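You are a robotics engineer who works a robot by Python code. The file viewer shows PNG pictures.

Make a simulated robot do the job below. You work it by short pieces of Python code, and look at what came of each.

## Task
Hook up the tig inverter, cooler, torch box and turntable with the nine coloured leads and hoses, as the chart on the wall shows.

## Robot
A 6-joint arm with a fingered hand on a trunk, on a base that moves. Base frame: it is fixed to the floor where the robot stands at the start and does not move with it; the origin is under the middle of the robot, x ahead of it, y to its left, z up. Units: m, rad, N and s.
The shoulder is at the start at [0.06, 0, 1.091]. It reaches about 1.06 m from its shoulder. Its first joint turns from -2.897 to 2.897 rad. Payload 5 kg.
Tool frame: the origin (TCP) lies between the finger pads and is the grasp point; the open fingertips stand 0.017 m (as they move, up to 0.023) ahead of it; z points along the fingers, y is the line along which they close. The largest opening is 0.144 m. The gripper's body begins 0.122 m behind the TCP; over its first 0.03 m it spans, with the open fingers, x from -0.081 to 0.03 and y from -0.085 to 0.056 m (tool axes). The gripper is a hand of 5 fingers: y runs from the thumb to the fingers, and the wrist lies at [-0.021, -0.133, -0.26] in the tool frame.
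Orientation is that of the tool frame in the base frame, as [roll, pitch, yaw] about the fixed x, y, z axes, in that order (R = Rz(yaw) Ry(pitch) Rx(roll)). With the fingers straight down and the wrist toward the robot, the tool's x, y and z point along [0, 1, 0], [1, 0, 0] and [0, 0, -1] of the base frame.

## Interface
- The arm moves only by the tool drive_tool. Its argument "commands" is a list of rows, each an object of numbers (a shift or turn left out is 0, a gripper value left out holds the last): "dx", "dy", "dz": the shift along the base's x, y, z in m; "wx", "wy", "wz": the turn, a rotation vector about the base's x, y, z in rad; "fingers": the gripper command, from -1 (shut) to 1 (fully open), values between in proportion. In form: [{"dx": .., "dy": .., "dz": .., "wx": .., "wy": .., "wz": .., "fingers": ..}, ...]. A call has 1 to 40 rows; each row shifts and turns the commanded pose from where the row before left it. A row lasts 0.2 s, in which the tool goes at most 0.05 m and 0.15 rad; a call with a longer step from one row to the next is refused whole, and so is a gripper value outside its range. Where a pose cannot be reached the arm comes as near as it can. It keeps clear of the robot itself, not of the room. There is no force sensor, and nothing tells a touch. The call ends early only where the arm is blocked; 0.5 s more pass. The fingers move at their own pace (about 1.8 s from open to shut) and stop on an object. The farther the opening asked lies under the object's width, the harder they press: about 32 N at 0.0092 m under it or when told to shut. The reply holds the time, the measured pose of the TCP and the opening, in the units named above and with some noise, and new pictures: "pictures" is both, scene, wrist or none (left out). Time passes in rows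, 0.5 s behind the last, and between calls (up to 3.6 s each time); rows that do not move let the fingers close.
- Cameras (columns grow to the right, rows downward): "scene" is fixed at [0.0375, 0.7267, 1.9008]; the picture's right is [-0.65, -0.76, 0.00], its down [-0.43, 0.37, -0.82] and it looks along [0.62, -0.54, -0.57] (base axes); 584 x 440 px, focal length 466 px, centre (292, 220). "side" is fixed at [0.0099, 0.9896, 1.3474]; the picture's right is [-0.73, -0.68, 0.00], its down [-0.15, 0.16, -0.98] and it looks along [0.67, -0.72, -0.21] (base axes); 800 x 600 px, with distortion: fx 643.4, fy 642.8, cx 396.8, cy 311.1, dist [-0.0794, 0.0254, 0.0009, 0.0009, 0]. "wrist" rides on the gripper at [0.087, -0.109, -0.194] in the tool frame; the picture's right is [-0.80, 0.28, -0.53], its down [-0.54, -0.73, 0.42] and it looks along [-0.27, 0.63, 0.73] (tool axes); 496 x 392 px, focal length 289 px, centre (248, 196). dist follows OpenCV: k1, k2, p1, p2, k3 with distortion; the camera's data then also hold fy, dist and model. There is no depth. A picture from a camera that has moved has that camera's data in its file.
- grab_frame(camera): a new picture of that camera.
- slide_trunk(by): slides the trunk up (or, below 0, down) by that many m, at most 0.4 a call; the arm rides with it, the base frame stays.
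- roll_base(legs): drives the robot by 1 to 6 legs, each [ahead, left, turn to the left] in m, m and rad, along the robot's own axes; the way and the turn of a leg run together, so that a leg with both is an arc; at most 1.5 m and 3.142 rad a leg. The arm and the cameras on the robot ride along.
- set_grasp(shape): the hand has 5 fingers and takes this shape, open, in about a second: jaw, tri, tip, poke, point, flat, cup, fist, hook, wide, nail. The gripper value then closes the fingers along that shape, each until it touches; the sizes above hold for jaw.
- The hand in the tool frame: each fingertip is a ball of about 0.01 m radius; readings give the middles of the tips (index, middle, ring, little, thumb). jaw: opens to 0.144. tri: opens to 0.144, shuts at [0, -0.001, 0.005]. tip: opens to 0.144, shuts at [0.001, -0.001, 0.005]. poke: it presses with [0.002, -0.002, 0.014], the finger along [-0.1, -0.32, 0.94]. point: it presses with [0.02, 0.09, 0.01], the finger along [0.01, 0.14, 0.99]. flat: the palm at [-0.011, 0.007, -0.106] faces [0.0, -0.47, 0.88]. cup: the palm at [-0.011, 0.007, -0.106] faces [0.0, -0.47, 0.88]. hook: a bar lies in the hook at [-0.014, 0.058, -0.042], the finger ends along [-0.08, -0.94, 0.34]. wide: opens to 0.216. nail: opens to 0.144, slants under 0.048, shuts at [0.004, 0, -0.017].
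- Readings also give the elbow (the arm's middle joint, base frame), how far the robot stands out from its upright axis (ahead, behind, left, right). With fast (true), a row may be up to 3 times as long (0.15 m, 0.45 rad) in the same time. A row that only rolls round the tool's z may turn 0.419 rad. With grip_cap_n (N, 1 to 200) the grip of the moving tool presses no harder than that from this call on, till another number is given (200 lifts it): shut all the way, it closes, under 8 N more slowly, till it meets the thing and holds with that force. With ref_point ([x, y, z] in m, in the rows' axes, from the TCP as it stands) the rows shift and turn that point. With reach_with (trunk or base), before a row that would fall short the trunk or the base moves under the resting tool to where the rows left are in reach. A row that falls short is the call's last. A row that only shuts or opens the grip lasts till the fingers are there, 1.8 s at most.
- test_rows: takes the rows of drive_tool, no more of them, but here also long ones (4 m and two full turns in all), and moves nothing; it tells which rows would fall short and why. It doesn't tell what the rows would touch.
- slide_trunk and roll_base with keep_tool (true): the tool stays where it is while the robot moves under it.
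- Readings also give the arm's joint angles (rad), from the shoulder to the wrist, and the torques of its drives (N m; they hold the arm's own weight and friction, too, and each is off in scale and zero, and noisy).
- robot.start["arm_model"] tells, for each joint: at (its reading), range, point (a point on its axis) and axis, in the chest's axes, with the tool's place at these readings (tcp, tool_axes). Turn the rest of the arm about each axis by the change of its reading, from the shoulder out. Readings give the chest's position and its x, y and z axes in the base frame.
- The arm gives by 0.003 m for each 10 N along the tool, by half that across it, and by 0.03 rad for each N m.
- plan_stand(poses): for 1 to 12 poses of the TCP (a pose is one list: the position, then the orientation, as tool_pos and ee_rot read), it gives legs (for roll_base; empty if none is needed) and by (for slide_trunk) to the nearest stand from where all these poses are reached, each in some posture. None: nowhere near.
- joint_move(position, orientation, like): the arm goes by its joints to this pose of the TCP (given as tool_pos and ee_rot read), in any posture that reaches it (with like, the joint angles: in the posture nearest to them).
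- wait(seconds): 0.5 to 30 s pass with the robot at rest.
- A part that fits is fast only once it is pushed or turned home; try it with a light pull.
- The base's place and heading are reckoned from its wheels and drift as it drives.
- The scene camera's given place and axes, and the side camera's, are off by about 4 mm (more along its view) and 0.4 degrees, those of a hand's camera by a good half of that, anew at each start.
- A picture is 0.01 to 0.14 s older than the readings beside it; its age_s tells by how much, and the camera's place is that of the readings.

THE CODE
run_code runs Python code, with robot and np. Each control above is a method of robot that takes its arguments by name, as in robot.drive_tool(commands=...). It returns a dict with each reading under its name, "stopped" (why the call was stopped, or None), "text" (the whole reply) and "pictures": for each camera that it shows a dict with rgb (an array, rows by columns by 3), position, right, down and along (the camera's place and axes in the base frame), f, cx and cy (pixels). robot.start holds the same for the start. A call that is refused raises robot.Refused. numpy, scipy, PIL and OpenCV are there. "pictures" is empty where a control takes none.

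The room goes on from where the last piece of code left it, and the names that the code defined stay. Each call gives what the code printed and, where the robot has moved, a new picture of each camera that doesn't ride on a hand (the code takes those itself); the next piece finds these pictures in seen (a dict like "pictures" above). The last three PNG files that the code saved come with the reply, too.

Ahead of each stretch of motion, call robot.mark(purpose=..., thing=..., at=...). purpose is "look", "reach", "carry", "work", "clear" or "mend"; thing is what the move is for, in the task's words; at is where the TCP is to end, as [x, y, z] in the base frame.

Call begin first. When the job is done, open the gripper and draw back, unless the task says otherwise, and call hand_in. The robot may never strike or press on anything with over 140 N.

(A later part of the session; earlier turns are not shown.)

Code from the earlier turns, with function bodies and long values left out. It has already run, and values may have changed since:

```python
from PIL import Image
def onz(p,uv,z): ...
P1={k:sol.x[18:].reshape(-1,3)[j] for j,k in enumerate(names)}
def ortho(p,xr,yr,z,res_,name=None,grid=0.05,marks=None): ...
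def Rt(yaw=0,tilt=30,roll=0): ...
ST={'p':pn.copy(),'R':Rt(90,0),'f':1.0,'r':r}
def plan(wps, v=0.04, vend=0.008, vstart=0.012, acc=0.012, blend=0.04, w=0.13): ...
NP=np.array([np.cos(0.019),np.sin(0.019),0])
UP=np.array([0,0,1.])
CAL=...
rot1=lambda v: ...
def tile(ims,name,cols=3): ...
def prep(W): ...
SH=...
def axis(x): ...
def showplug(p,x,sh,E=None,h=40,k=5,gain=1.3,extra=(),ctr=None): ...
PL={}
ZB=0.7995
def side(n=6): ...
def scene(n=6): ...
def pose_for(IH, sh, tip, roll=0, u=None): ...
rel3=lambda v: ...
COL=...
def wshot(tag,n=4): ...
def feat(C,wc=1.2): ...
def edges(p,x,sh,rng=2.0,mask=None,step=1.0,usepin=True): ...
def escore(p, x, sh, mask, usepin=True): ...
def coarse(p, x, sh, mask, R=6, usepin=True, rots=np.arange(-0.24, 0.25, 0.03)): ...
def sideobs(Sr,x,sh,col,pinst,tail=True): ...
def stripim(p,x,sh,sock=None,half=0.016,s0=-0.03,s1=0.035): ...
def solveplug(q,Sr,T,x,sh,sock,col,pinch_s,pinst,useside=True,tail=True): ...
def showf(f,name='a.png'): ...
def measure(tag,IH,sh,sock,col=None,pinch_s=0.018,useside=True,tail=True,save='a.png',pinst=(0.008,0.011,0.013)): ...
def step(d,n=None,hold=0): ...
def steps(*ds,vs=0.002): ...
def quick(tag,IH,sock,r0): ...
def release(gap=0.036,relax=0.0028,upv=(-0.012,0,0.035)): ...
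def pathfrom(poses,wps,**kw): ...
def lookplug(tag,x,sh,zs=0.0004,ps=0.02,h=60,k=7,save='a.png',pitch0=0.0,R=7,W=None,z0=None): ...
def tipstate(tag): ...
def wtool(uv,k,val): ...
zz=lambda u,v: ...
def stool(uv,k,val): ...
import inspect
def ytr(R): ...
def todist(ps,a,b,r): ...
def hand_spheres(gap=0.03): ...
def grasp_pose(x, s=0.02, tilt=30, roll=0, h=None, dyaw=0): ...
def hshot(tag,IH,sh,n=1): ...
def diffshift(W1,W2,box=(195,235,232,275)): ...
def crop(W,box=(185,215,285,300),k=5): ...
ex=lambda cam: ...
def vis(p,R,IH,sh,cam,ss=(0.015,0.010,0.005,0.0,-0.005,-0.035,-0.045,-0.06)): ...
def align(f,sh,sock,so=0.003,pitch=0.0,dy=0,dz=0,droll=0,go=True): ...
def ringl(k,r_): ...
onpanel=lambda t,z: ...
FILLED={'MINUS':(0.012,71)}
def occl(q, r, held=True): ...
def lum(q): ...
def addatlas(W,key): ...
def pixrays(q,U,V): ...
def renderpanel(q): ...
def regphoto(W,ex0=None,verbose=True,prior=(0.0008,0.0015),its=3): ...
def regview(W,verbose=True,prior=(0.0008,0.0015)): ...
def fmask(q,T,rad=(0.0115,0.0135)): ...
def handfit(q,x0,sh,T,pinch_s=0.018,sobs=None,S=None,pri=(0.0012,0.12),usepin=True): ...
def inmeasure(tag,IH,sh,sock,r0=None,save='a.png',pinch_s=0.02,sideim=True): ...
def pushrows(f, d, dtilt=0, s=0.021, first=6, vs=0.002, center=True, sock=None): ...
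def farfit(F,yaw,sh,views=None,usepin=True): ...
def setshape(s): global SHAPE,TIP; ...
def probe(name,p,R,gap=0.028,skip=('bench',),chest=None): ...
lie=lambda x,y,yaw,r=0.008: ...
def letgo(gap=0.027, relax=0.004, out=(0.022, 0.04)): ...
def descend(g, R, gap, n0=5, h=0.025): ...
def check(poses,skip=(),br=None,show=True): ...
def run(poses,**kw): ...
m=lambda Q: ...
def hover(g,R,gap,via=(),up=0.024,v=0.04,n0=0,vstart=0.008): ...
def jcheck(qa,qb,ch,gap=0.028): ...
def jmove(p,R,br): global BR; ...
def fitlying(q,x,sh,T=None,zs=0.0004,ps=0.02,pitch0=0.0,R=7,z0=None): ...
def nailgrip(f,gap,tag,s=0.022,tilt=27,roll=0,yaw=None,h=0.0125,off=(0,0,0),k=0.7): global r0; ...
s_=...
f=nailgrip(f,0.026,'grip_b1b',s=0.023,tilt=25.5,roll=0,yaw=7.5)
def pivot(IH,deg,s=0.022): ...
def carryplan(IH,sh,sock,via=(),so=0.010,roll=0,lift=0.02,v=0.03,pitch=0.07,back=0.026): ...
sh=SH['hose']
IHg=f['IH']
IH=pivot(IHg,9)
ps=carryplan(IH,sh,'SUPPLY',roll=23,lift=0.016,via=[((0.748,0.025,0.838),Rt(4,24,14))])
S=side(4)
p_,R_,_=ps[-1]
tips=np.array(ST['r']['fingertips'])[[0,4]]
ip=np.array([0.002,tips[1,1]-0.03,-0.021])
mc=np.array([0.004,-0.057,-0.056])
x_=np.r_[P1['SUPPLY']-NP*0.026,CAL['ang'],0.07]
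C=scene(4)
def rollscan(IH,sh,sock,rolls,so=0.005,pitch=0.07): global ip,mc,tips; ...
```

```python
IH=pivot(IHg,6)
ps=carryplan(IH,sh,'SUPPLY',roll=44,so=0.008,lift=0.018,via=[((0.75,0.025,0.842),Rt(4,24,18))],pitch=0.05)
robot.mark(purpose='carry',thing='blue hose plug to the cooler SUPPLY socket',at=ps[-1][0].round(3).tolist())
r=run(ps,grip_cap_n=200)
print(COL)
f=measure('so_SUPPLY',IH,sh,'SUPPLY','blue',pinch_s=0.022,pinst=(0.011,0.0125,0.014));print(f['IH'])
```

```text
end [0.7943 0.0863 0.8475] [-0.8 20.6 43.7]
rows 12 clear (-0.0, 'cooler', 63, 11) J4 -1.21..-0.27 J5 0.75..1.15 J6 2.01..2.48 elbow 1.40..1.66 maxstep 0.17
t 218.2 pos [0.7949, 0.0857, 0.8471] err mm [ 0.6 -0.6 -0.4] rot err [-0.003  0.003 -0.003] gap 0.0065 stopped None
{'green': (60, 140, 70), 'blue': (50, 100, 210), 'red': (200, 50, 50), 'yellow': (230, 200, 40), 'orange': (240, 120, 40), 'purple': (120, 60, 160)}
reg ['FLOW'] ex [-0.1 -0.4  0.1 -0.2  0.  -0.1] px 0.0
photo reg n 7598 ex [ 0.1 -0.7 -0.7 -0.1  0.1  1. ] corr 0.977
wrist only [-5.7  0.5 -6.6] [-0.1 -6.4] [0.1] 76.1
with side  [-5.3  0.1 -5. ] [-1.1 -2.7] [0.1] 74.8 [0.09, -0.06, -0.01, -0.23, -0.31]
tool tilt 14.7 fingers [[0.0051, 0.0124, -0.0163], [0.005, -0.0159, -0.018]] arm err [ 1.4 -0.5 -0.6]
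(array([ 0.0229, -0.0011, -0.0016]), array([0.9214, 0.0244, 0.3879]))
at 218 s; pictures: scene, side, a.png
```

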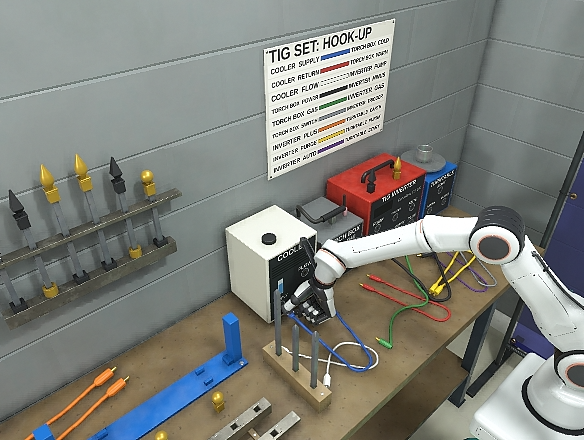

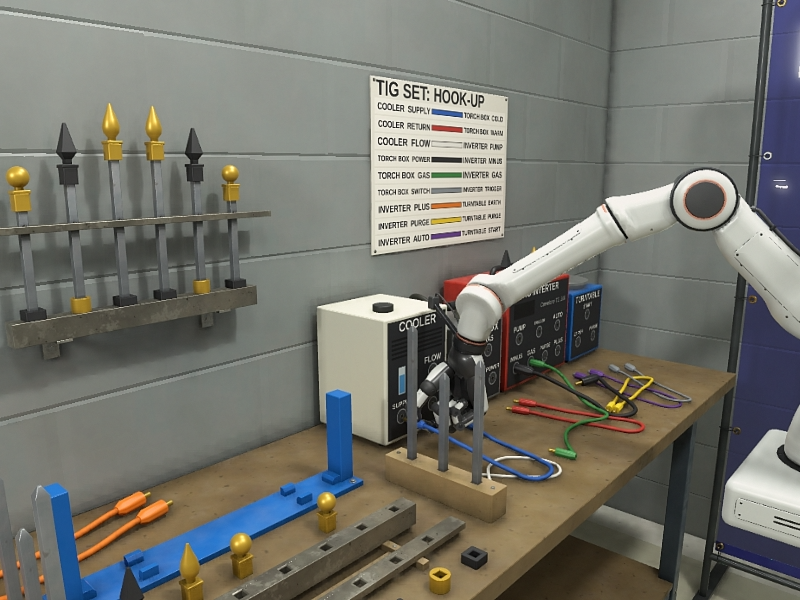

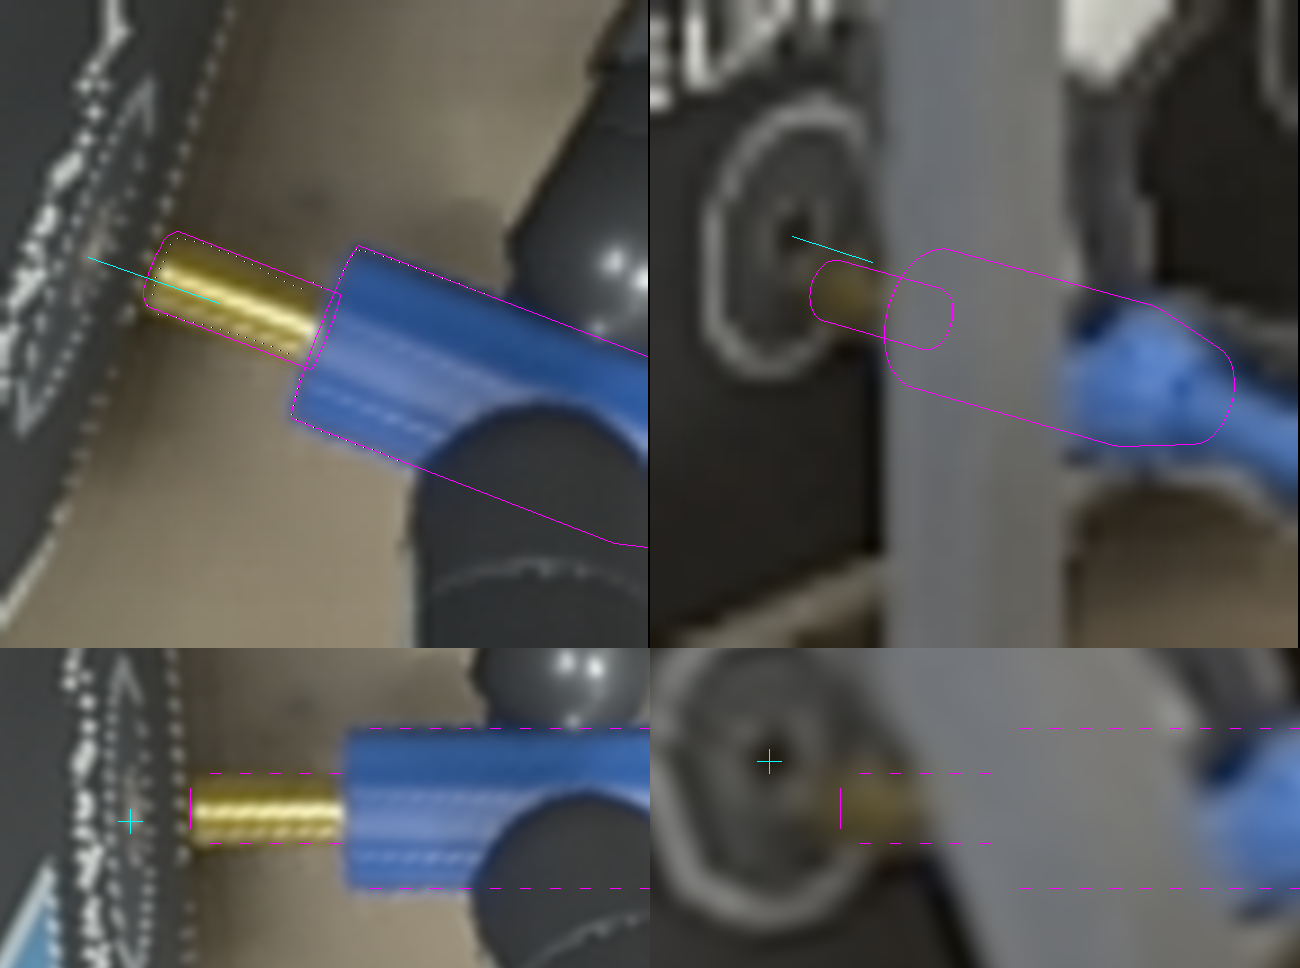

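```python
r=align(f,sh,'SUPPLY',so=0.0025,pitch=0.0)
f=measure('near_SUPPLY',f['IH'],sh,'SUPPLY','blue',pinch_s=0.022,pinst=(0.009,0.011,0.013));print(f['IH'])
```

```text
rows 4 clear (0.0084, 'cooler', 63, 3) J4 -0.27..-0.27 J5 0.71..0.76 J6 2.04..2.08 elbow 1.46..1.56 maxstep 0.09
t 219.3 pos [0.7964, 0.0854, 0.8495] err mm [-1.  -0.1 -1.2] rot err [-0.002  0.005 -0.007] gap 0.0052 stopped None
frames differ [92. 68. 62.  3.  0.]
reg ['FLOW'] ex [ 0.9 -0.6  0.3 -0.3 -0.3  0. ] px 0.0
photo reg n 8632 ex [ 0.8 -0.6 -0.2 -1.2 -1.6  1.6] corr 0.980
wrist only [-3.5 -1.4 -2.4] [-2.  -3.5] [0.08] 81.0
with side  [-3.2 -2.4  1.2] [-3.4  1.7] [0.08] 81.3 [0.2, 0.06, -0.18, -0.11, -0.12]
tool tilt 17.3 fingers [[0.0076, 0.0117, -0.0157], [0.0025, -0.0162, -0.0183]] arm err [ 0.  -0.4 -0.6]
(array([ 0.0243, -0.0006, -0.0028]), array([0.9432, 0.0431, 0.3295]))
at 220 s; pictures: scene, side, a.png
```

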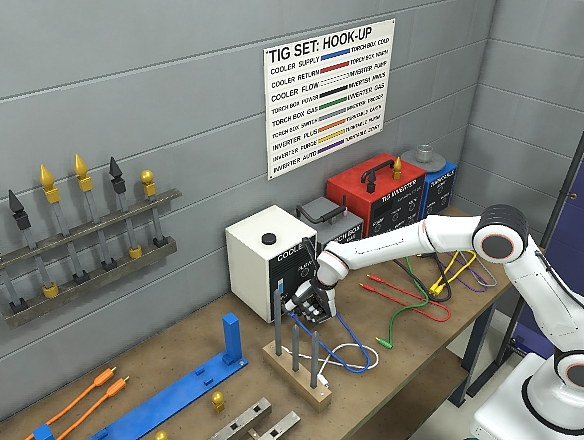

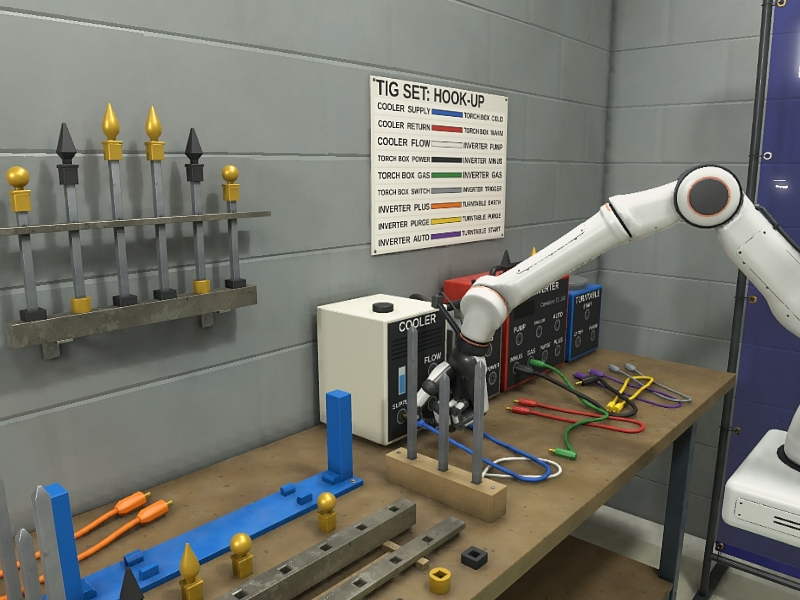

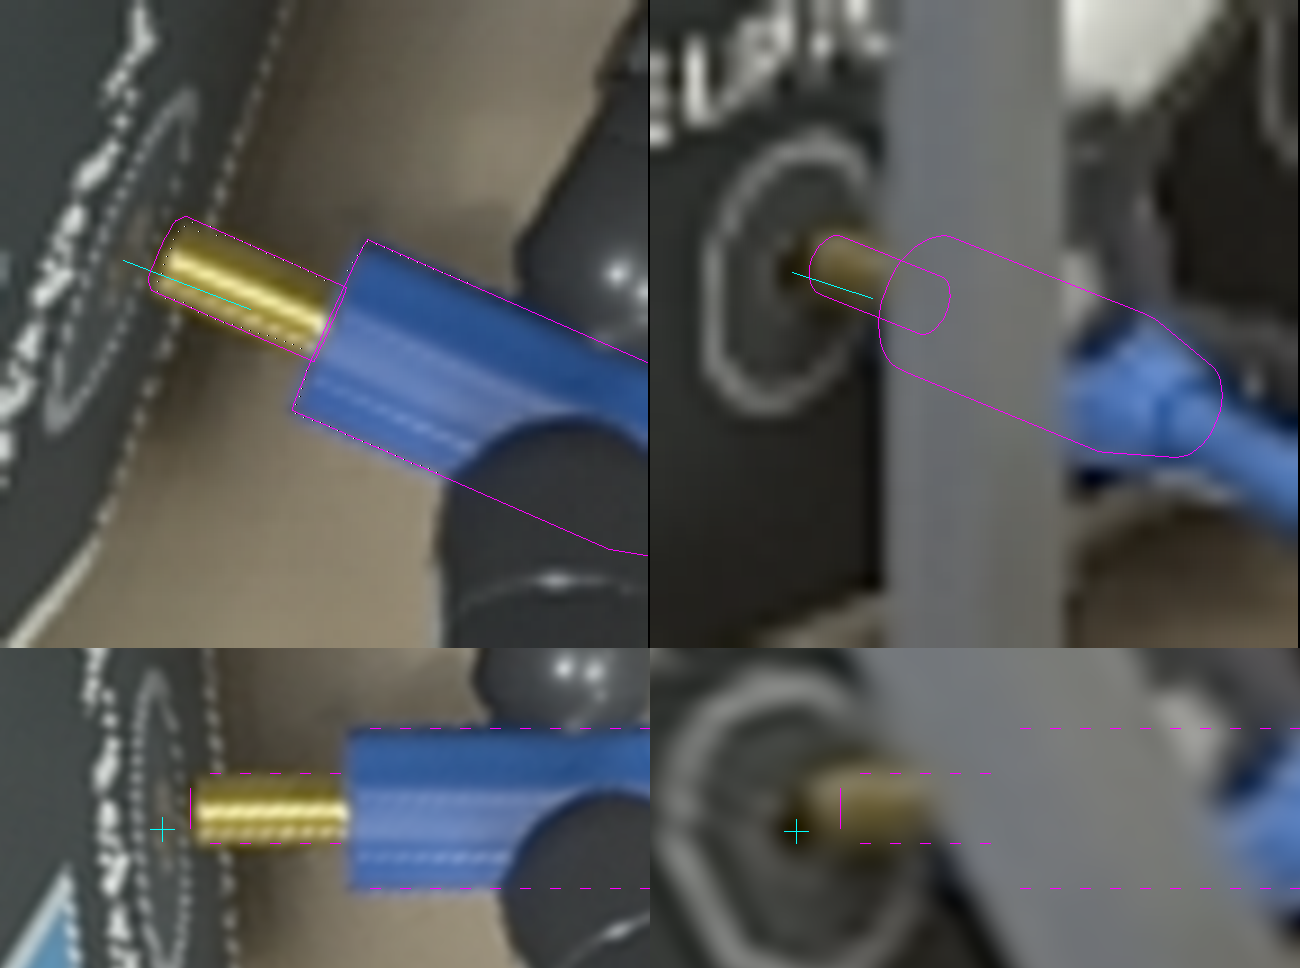

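```python
robot.mark(purpose='work',thing='blue hose plug into the cooler SUPPLY socket',at=(ST['p']+NP*0.02).round(3).tolist())
IH=f['IH'];r0=ST['r']
r=run(steps((1.2,2.2,-1.4),(5.5,0,0),vs=0.0015))
f=inmeasure('t1_SUPPLY',IH,sh,'SUPPLY',r0)
```

```text
t 221.3 pos [0.8035, 0.0883, 0.8498] err mm [-0.5  0.5  0.5] rot err [-0.002  0.005 -0.007] gap 0.0051 stopped None
reg ['FLOW'] ex [ 0.4 -0.4  0.2 -0.2 -0.2  0. ] px 0.0
photo reg n 7188 ex [ 0.6 -0.5 -0.8 -1.  -0.4 -0.2] corr 0.975
face-socket [-12.6   0.6  -0.9] tip [ 3.3 -0.3 -0.5] face if no slip [-12.5   0.7  -0.9] [-3.2  1.2] [0.15]
fingers [[0.0053, 0.0124, -0.0151], [0.0025, -0.0162, -0.0183]] arm err [-0.  -0.4 -0.8] force [-1.2  0.5 -0.5]
at 221 s; pictures: scene, side, a.png
```

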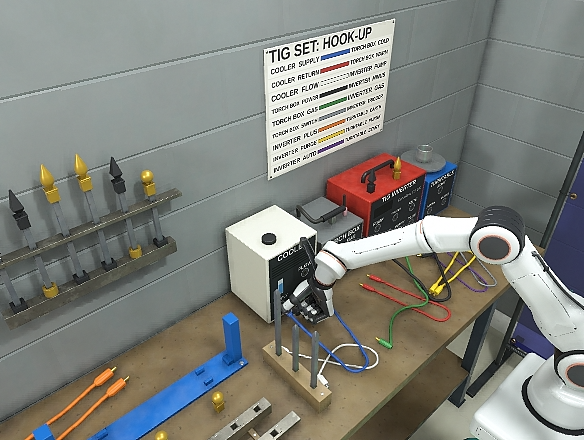

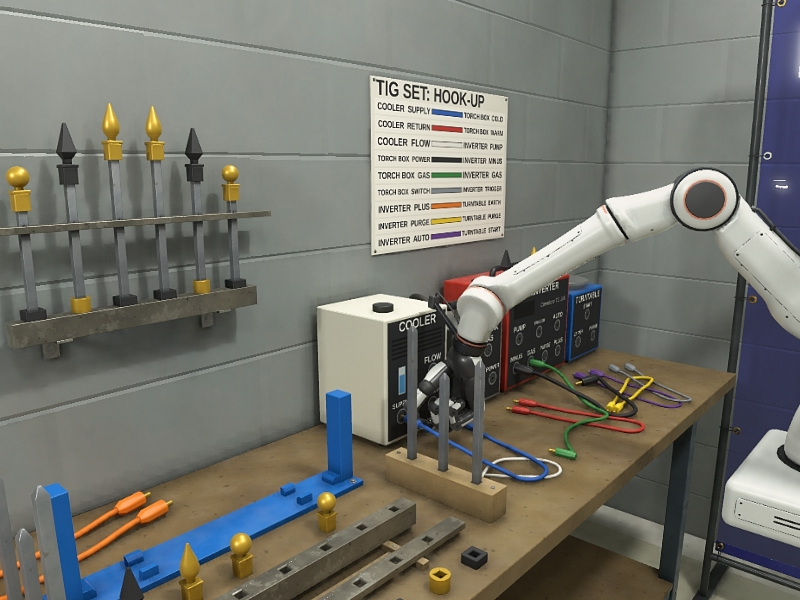

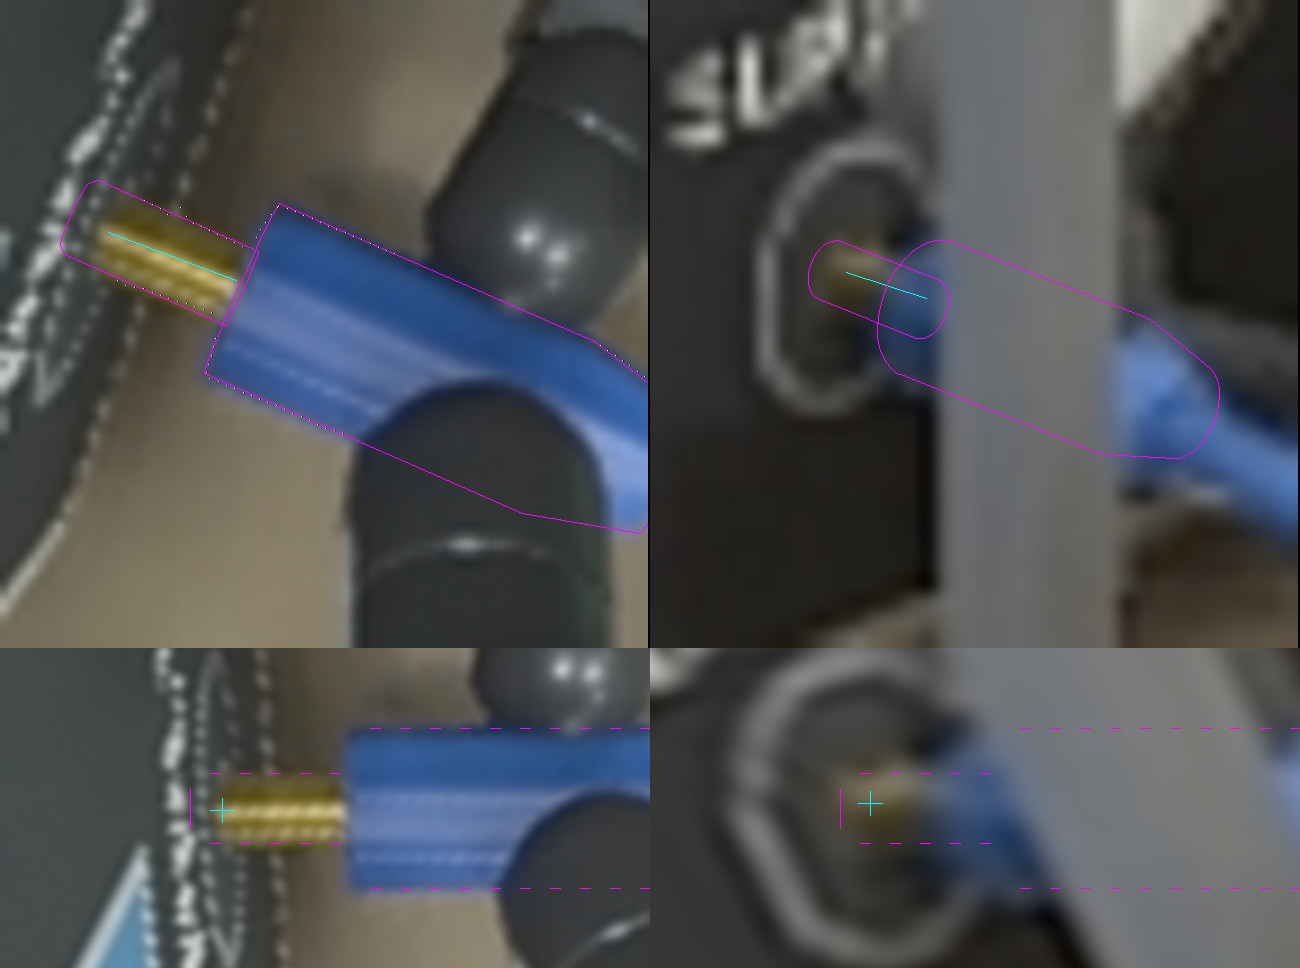

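```python
ps=pushrows(f,21.5,0,sock='SUPPLY',s=0.023);print(rel3(ps[-1][0]-ST['p']));check(ps[:8])
r=run(ps)
f=inmeasure('t2_SUPPLY',f['IH'],sh,'SUPPLY',r0)
```

```text
[21.5 -1.5  1.1]
rows 8 clear (0.0083, 'cooler', 63, 7) J4 -0.27..-0.27 J5 0.73..0.76 J6 2.04..2.06 elbow 1.46..1.51 maxstep 0.01
t 223.7 pos [0.8186, 0.0858, 0.8504] err mm [-6.9 -0.8 -0. ] rot err [-0.005  0.004  0.001] gap 0.0072 stopped None
photo reg n 3176 ex [ 0.1 -0.9 -0.4 -1.1 -1.2  0.7] corr 0.961
face-socket [-0.5 -0.4  0. ] tip [15.5 -0.2  0.2] face if no slip [ 2.3 -1.5  0.1] [0.6 0.7] [0.05]
fingers [[0.0049, 0.0132, -0.0163], [0.0014, -0.0164, -0.0186]] arm err [-6.6 -1.  -1.1] force [-22.8  -1.    2.9]
at 224 s; pictures: scene, side, a.png
```

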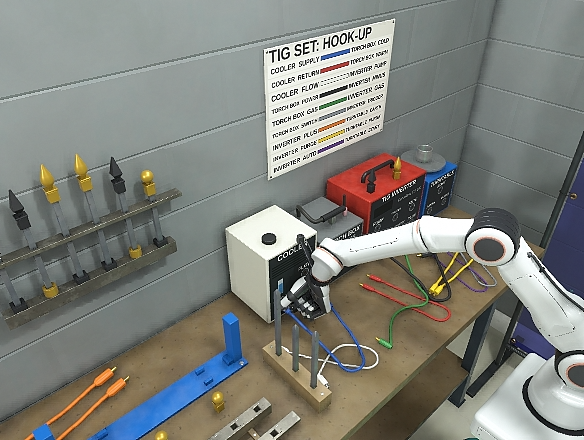

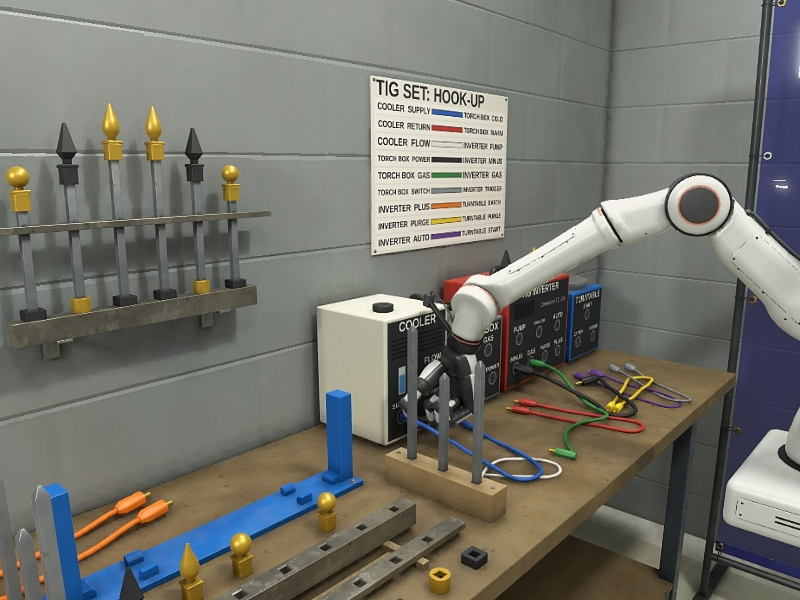

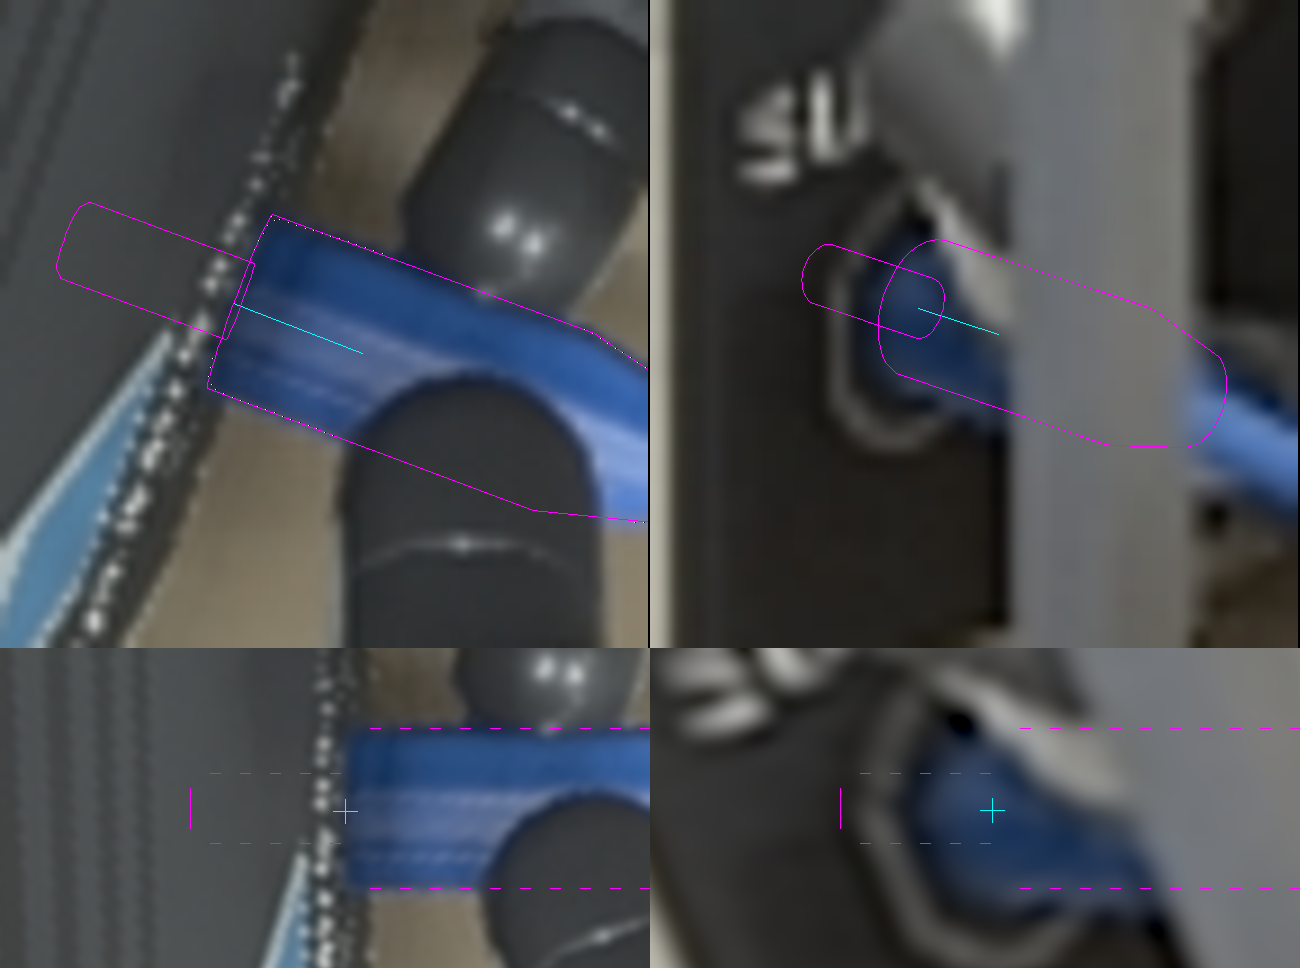

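```python
def pulltest(f,sh,sock,d=12.5,dz=0):
    r=run(steps((-d,0,dz),vs=0.004))
    f=inmeasure('pull_'+sock,f['IH'],sh,sock,r0,save=None);FILLED[sock]=(sh['rb'],ST['r']['time']-3)
    f['ims'][0].resize((400,400)).save('a.png');return f
f=pulltest(f,sh,'SUPPLY')
S=side(8);C=scene(8)
ortho(C,(0.42,0.9),(-0.5,0.3),ZB+0.005,0.0008,'b.png')
```

```text
t 224.8 pos [0.817, 0.0853, 0.8501] err mm [ 4.  -1.1 -0.3] rot err [-0.003 -0.002  0.002] gap 0.006 stopped None
photo reg n 3931 ex [ 0.7  0.3 -1.9 -0.6 -0.6  2.7] corr 0.966
face-socket [-0.7 -0.7  1.1] tip [15.3 -0.8  1.1] face if no slip [-2.6 -0.4  0.9] [-0.3 -0.1] [0.11]
fingers [[0.0046, 0.0131, -0.0151], [0.0023, -0.016, -0.0181]] arm err [ 3.7 -1.1 -0.3] force [ 9.   0.1 -4.7]
at 225 s; pictures: scene, side, a.png, b.png
```

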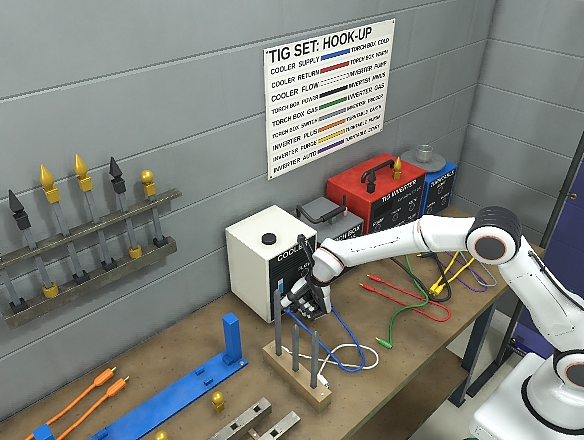

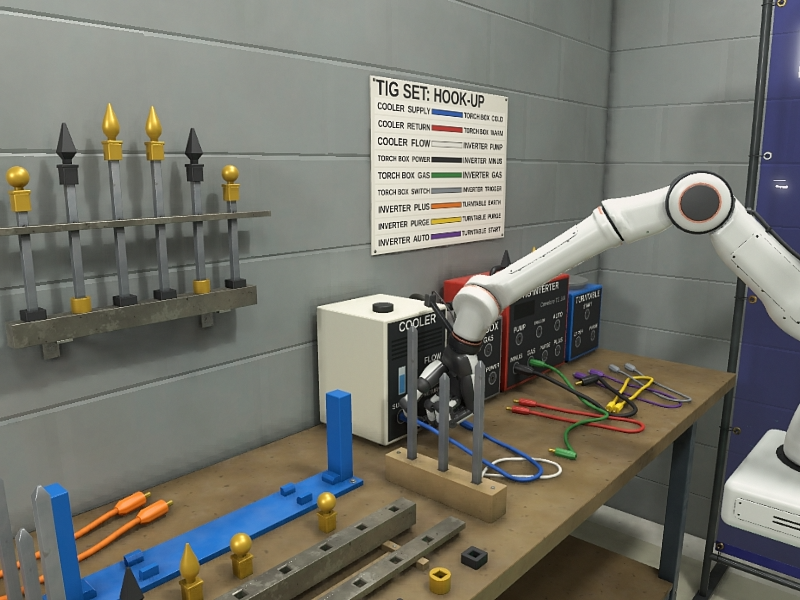

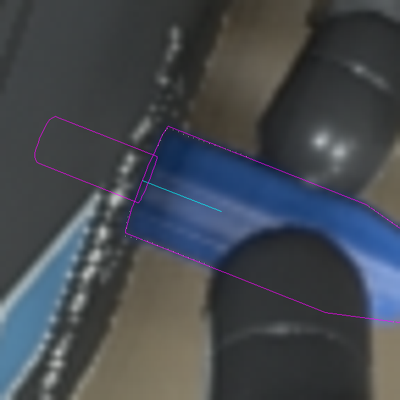

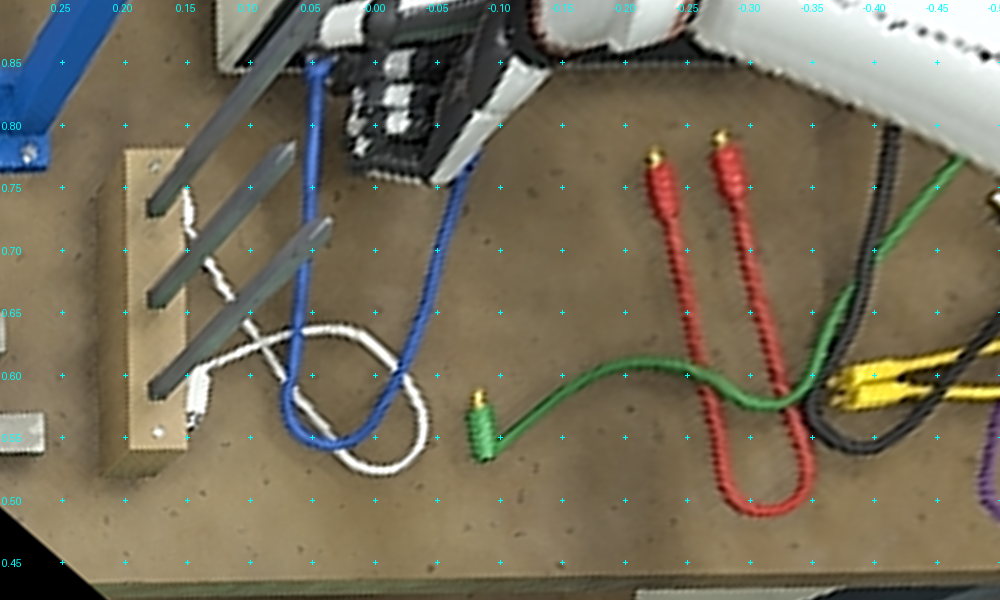

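```python
xb=lie(0.80,-0.078,-10);g,R=grasp_pose(xb,0.023,26,0,dyaw=5)
ps,a,b=letgo(out=(0.02,0.04))
ps=pathfrom(ps,[a,b,((0.765,-0.01,0.895),Rt(-2,26,20),0.028),(g+[-0.016,0.004,0.06],R,0.028)],vstart=0.005,vend=0.008,v=0.03);check(ps[2:])
robot.mark(purpose='clear',thing='blue hose plug in the cooler SUPPLY socket',at=b[0].round(3).tolist())
def run2(ps,n,purpose,thing,at):
    # one flowing path; the mark changes only between calls, so a short let-go is marked with what follows
    r=run(ps[:n]);robot.mark(purpose=purpose,thing=thing,at=[round(float(v),3) for v in at]);return run(ps[n:])
r=run2(ps,2,'reach','second blue hose plug',g)
W=wshot('hov_b2');prep(W);q=regview(W);Image.fromarray(W['rgb']).resize((992,784),Image.BICUBIC).save('b.png')
```

```text
rows 11 clear (0.0172, 'cooler', 0, 0) J4 -1.25..-0.26 J5 0.73..1.36 J6 2.03..2.41 elbow 1.50..1.64 maxstep 0.20
t 226.5 pos [0.8168, 0.0868, 0.8509] err mm [-0.2  0.3  0.5] rot err [-0.004 -0.001  0.003] gap 0.0282 stopped None
t 229.2 pos [0.7648, -0.0688, 0.8594] err mm [-0.5  0.5  1.7] rot err [ 0.002  0.002 -0.001] gap 0.028 stopped None
reg ['RETURN', 'FLOW', 'SWITCH'] ex [ 0.3 -0.1 -0.1  1.  -0.3  1.9] px 0.03
at 229 s; pictures: scene, side, b.png
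```

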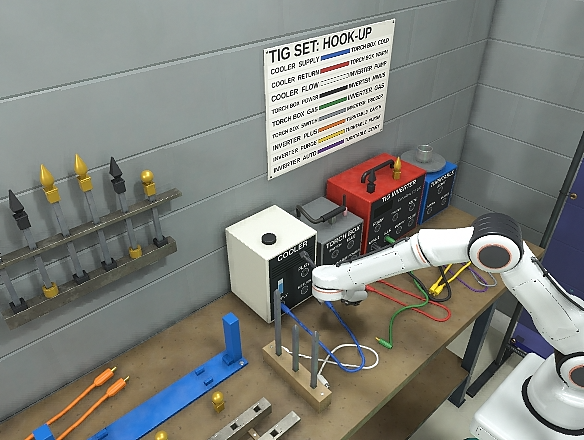

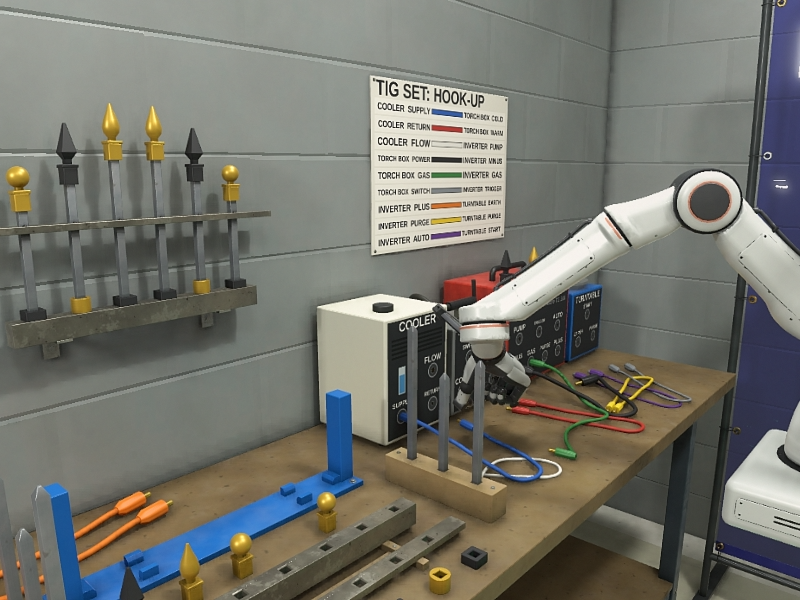

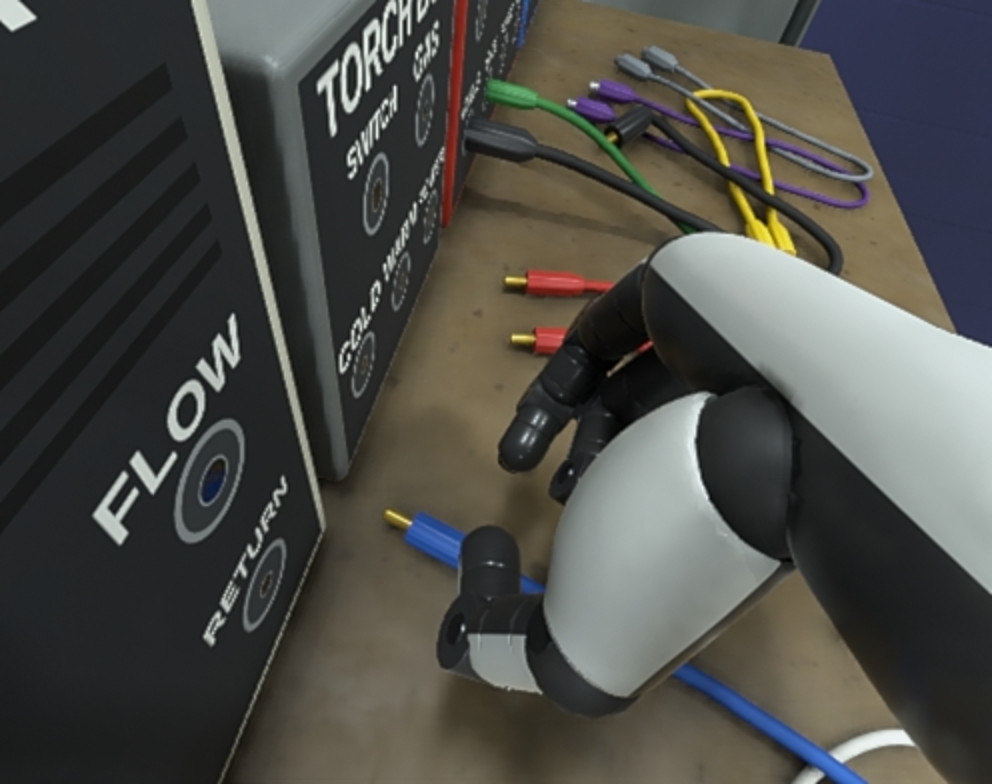

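```python
def frompx(q,uF,uT,sh):
    u0=onz(q,uF,ZB+sh['rb']);u1=onz(q,uT,ZB+sh['rb']);return np.r_[u0[:2],ZB+sh['rb'],np.arctan2(*(u0-u1)[[1,0]]),0]
f=lookplug('',frompx(q,(205,263),(230,275),sh),sh,W=W,save='b.png',h=45,k=6);PL['b2']=f['x'].copy()
f=nailgrip(f,0.027,'grip_b2',s=0.023,tilt=26,roll=0,yaw=np.degrees(PL['b2'][3])+3,h=0.0108)
```

```text
reg ['RETURN', 'FLOW', 'SWITCH'] ex [ 0.3 -0.1 -0.1  1.  -0.3  1.9] px 0.03
plug [ 0.8001 -0.0784  0.8074 -0.2949 -0.0245] yaw -16.9 moved [-2.4 -0.1 -0.1] [0.21] arm err [0.6 0.7 0.8]
rows 7 clear (0.019, 'cooler', 64, 3) J4 -1.24..-1.23 J5 1.39..1.48 J6 2.41..2.47 elbow 1.38..1.52 maxstep 0.07
t 231.5 pos [0.7818, -0.0725, 0.7944] err mm [ 0.1 -0.4  1. ] rot err [ 0.003 -0.002  0.002] gap 0.0171 stopped None
tips [[0.0044, 0.0165, -0.0155], [0.0039, -0.0196, -0.0188]] force [1.1 1.1 0.3]
reg ['RETURN', 'FLOW'] ex [ 1.6  0.9  0.2  0.4 -0.3  0.2] px 0.01
photo reg n 22303 ex [ 1.9  0.8 -0.   0.7  0.2 -0.2] corr 0.969
plug [ 0.8026 -0.0741  0.808  -0.251  -0.0258] yaw -14.4 moved [2.5 4.3 0.6] [0.16] arm err [1.2 1.4 1.2]
tips over bench mm [11.  13.8]
IH [23.8 -1.4 -3.3] [0.8869 0.0106 0.4618]
at 232 s; pictures: scene, side, b.png, a.png
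```

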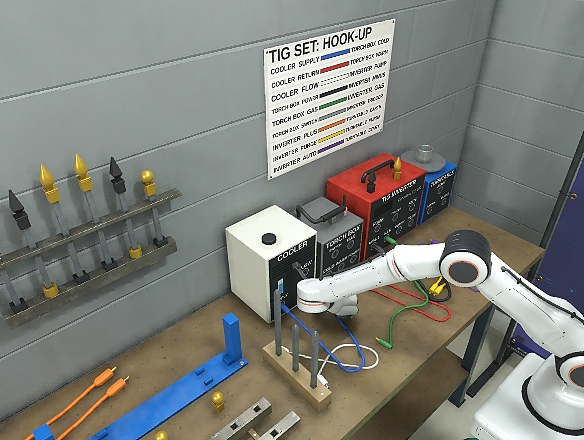

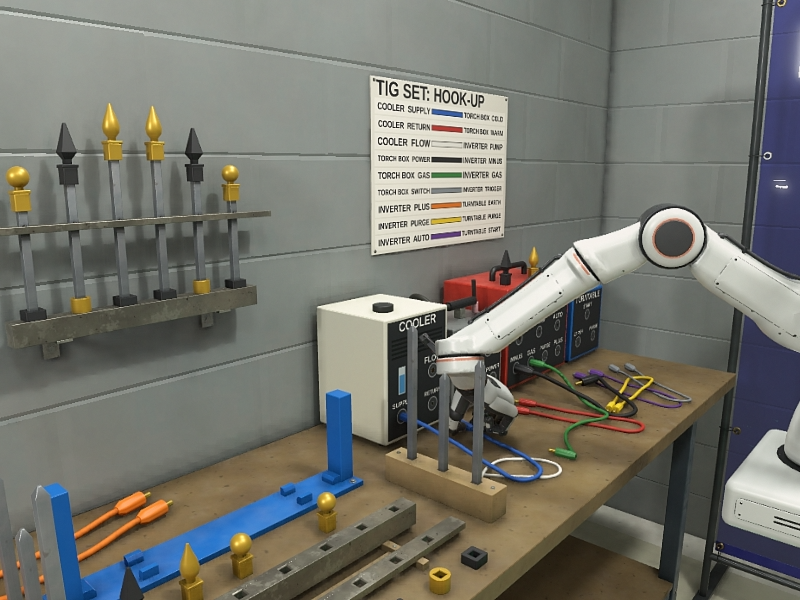

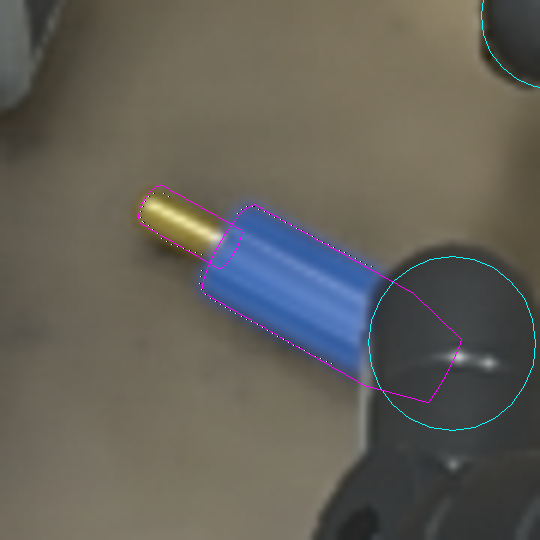

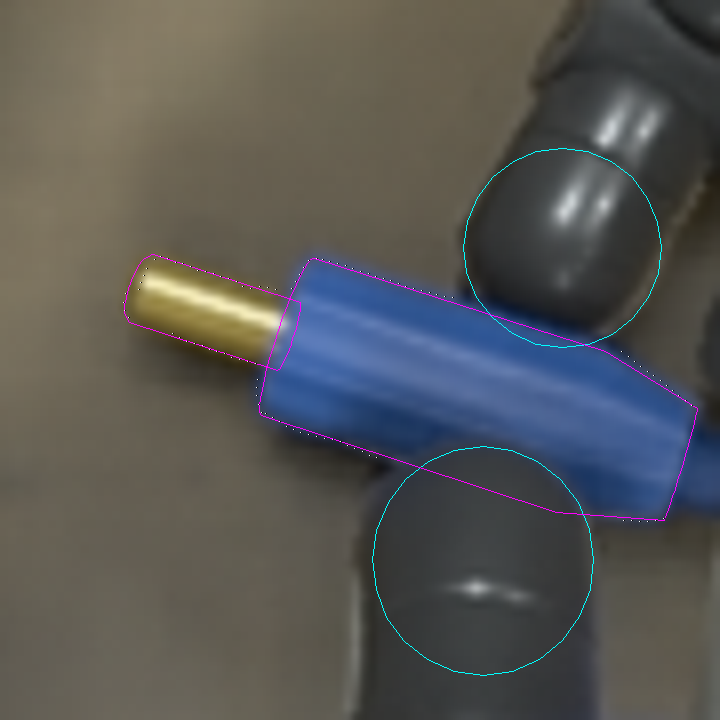

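```python
IHg=f['IH'];IH=pivot(IHg,6,0.024);rollscan(IH,sh,'COLD',(0,10,20,30,35,40,45),pitch=0.03)
ims=[showplug(S,np.r_[P1[k]-NP*0.021,CAL['ang'],0.0],sh,None,h=22,k=9) for k in('COLD','RETURN','WARM','POWER')];tile(ims,'a.png',4)
```

```text
0 [ 1.4 23.2  0. ] side [ -4.   -8.2 -11.9  -7.6  10.1  15.4] scene [-17.7 -18.6]
rows 1 clear (-0.0024, 'cooler', 63, 0) J4 -1.24..-1.24 J5 1.20..1.20 J6 2.25..2.25 elbow 1.49..1.49 maxstep 0.00
10 [ 1.7 23.4 10. ] side [ -3.2  -7.6 -13.   -8.6  10.   15.4] scene [-3.4 -7.4]
rows 1 clear (0.0011, 'cooler', 63, 0) J4 -1.04..-1.04 J5 1.02..1.02 J6 2.22..2.22 elbow 1.54..1.54 maxstep 0.00
20 [ 2.1 23.6 20. ] side [ -2.9  -7.1 -10.4  -9.   10.1  15.4] scene [-3.4 -7.4]
rows 1 clear (0.0103, 'tbox', 0, 0) J4 -0.80..-0.80 J5 0.87..0.87 J6 2.12..2.12 elbow 1.58..1.58 maxstep 0.00
30 [ 2.5 23.8 29.9] side [ 2.  -0.7 -2.2 -3.3 10.4 15.4] scene [ 1.  -3.5]
rows 1 clear (0.0102, 'tbox', 0, 0) J4 -0.52..-0.52 J5 0.75..0.75 J6 1.95..1.95 elbow 1.61..1.61 maxstep 0.00
35 [ 2.8 24.  34.9] side [ 5.4  3.2  1.1 -0.9 10.6 15.4] scene [ 1.2 -3.3]
rows 1 clear (0.0102, 'tbox', 0, 0) J4 -0.35..-0.35 J5 0.70..0.70 J6 1.82..1.82 elbow 1.62..1.62 maxstep 0.00
40 [ 3.  24.3 39.9] side [ 9.1  7.2  4.1  1.4 10.8 15.4] scene [ 1.3 -3.1]
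rows 1 clear (0.0102, 'tbox', 0, 0) J4 -0.18..-0.18 J5 0.68..0.68 J6 1.68..1.68 elbow 1.63..1.63 maxstep 0.00
45 [ 3.4 24.5 44.9] side [12.8 10.1  6.3  2.7 11.  15.4] scene [ 0.9 -3.6]
rows 1 clear (0.0101, 'tbox', 0, 0) J4 -0.00..-0.00 J5 0.67..0.67 J6 1.53..1.53 elbow 1.64..1.64 maxstep 0.00
at 232 s; pictures: a.png
```

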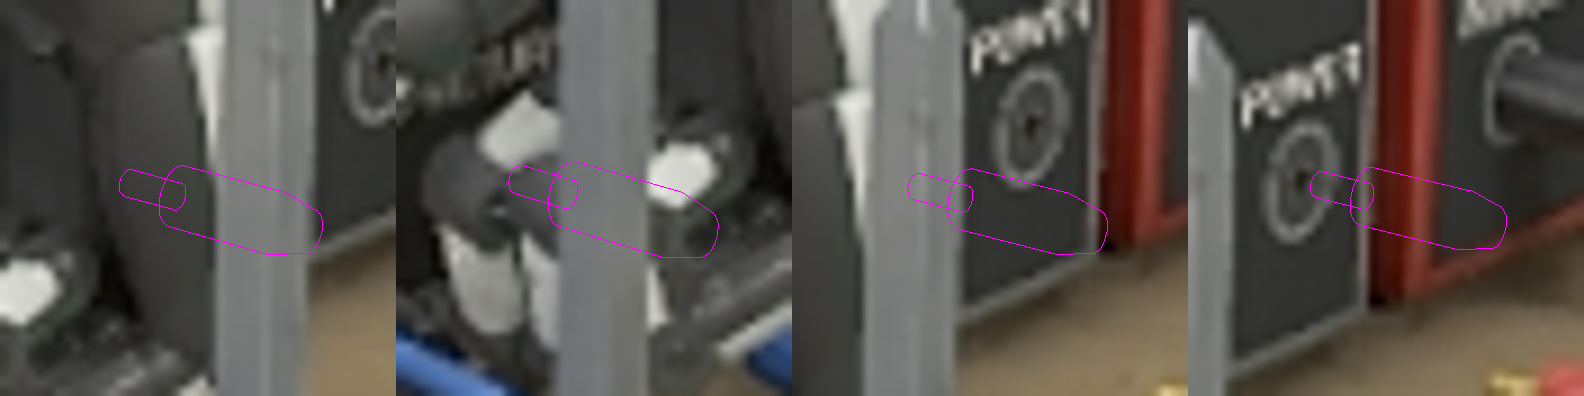

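```python
IH=pivot(IHg,5,0.024)
ps=carryplan(IH,sh,'COLD',roll=38,so=0.008,lift=0.016,via=[((0.775,-0.10,0.842),Rt(-4,25,20))],pitch=0.02,back=0.018)
robot.mark(purpose='carry',thing='blue hose plug to the torch box COLD socket',at=ps[-1][0].round(3).tolist())
r=run(ps,grip_cap_n=200)
f=measure('so_COLD',IH,sh,'COLD','blue',pinch_s=0.024,pinst=(0.008,0.011,0.0135),tail=False);print(f['IH'])
```

```text
end [ 0.7963 -0.1222  0.8459] [ 2.5 24.4 38. ]
rows 11 clear (0.0103, 'tbox', 0, 10) J4 -1.17..-0.25 J5 0.61..1.35 J6 1.76..2.47 elbow 1.46..1.80 maxstep 0.21
t 234.5 pos [0.7959, -0.1239, 0.8467] err mm [-0.4 -1.7  0.8] rot err [-0.002 -0.     0.001] gap 0.0088 stopped None
reg ['WARM', 'SWITCH', 'TGAS'] ex [ 0.2 -1.2 -0.3  0.7 -1.3 -0.1] px 0.07
photo reg n 13004 ex [ 0.1 -1.1 -0.2 -0.1 -1.5 -0.4] corr 0.973
wrist only [-7.4  0.4 -2.1] [ 1.8 -1.9] [0.09] 76.1
with side  [-7.5  0.3 -1.6] [ 1.8 -1.7] [0.08] 76.0 [0.11, 0.01, -0.09]
tool tilt 19.0 fingers [[0.0048, 0.0126, -0.0157], [0.004, -0.0179, -0.0184]] arm err [ 0.7 -1.4  0. ]
(array([ 0.024 , -0.0018, -0.0039]), array([0.8997, 0.0179, 0.4361]))
at 234 s; pictures: scene, side, a.png
```

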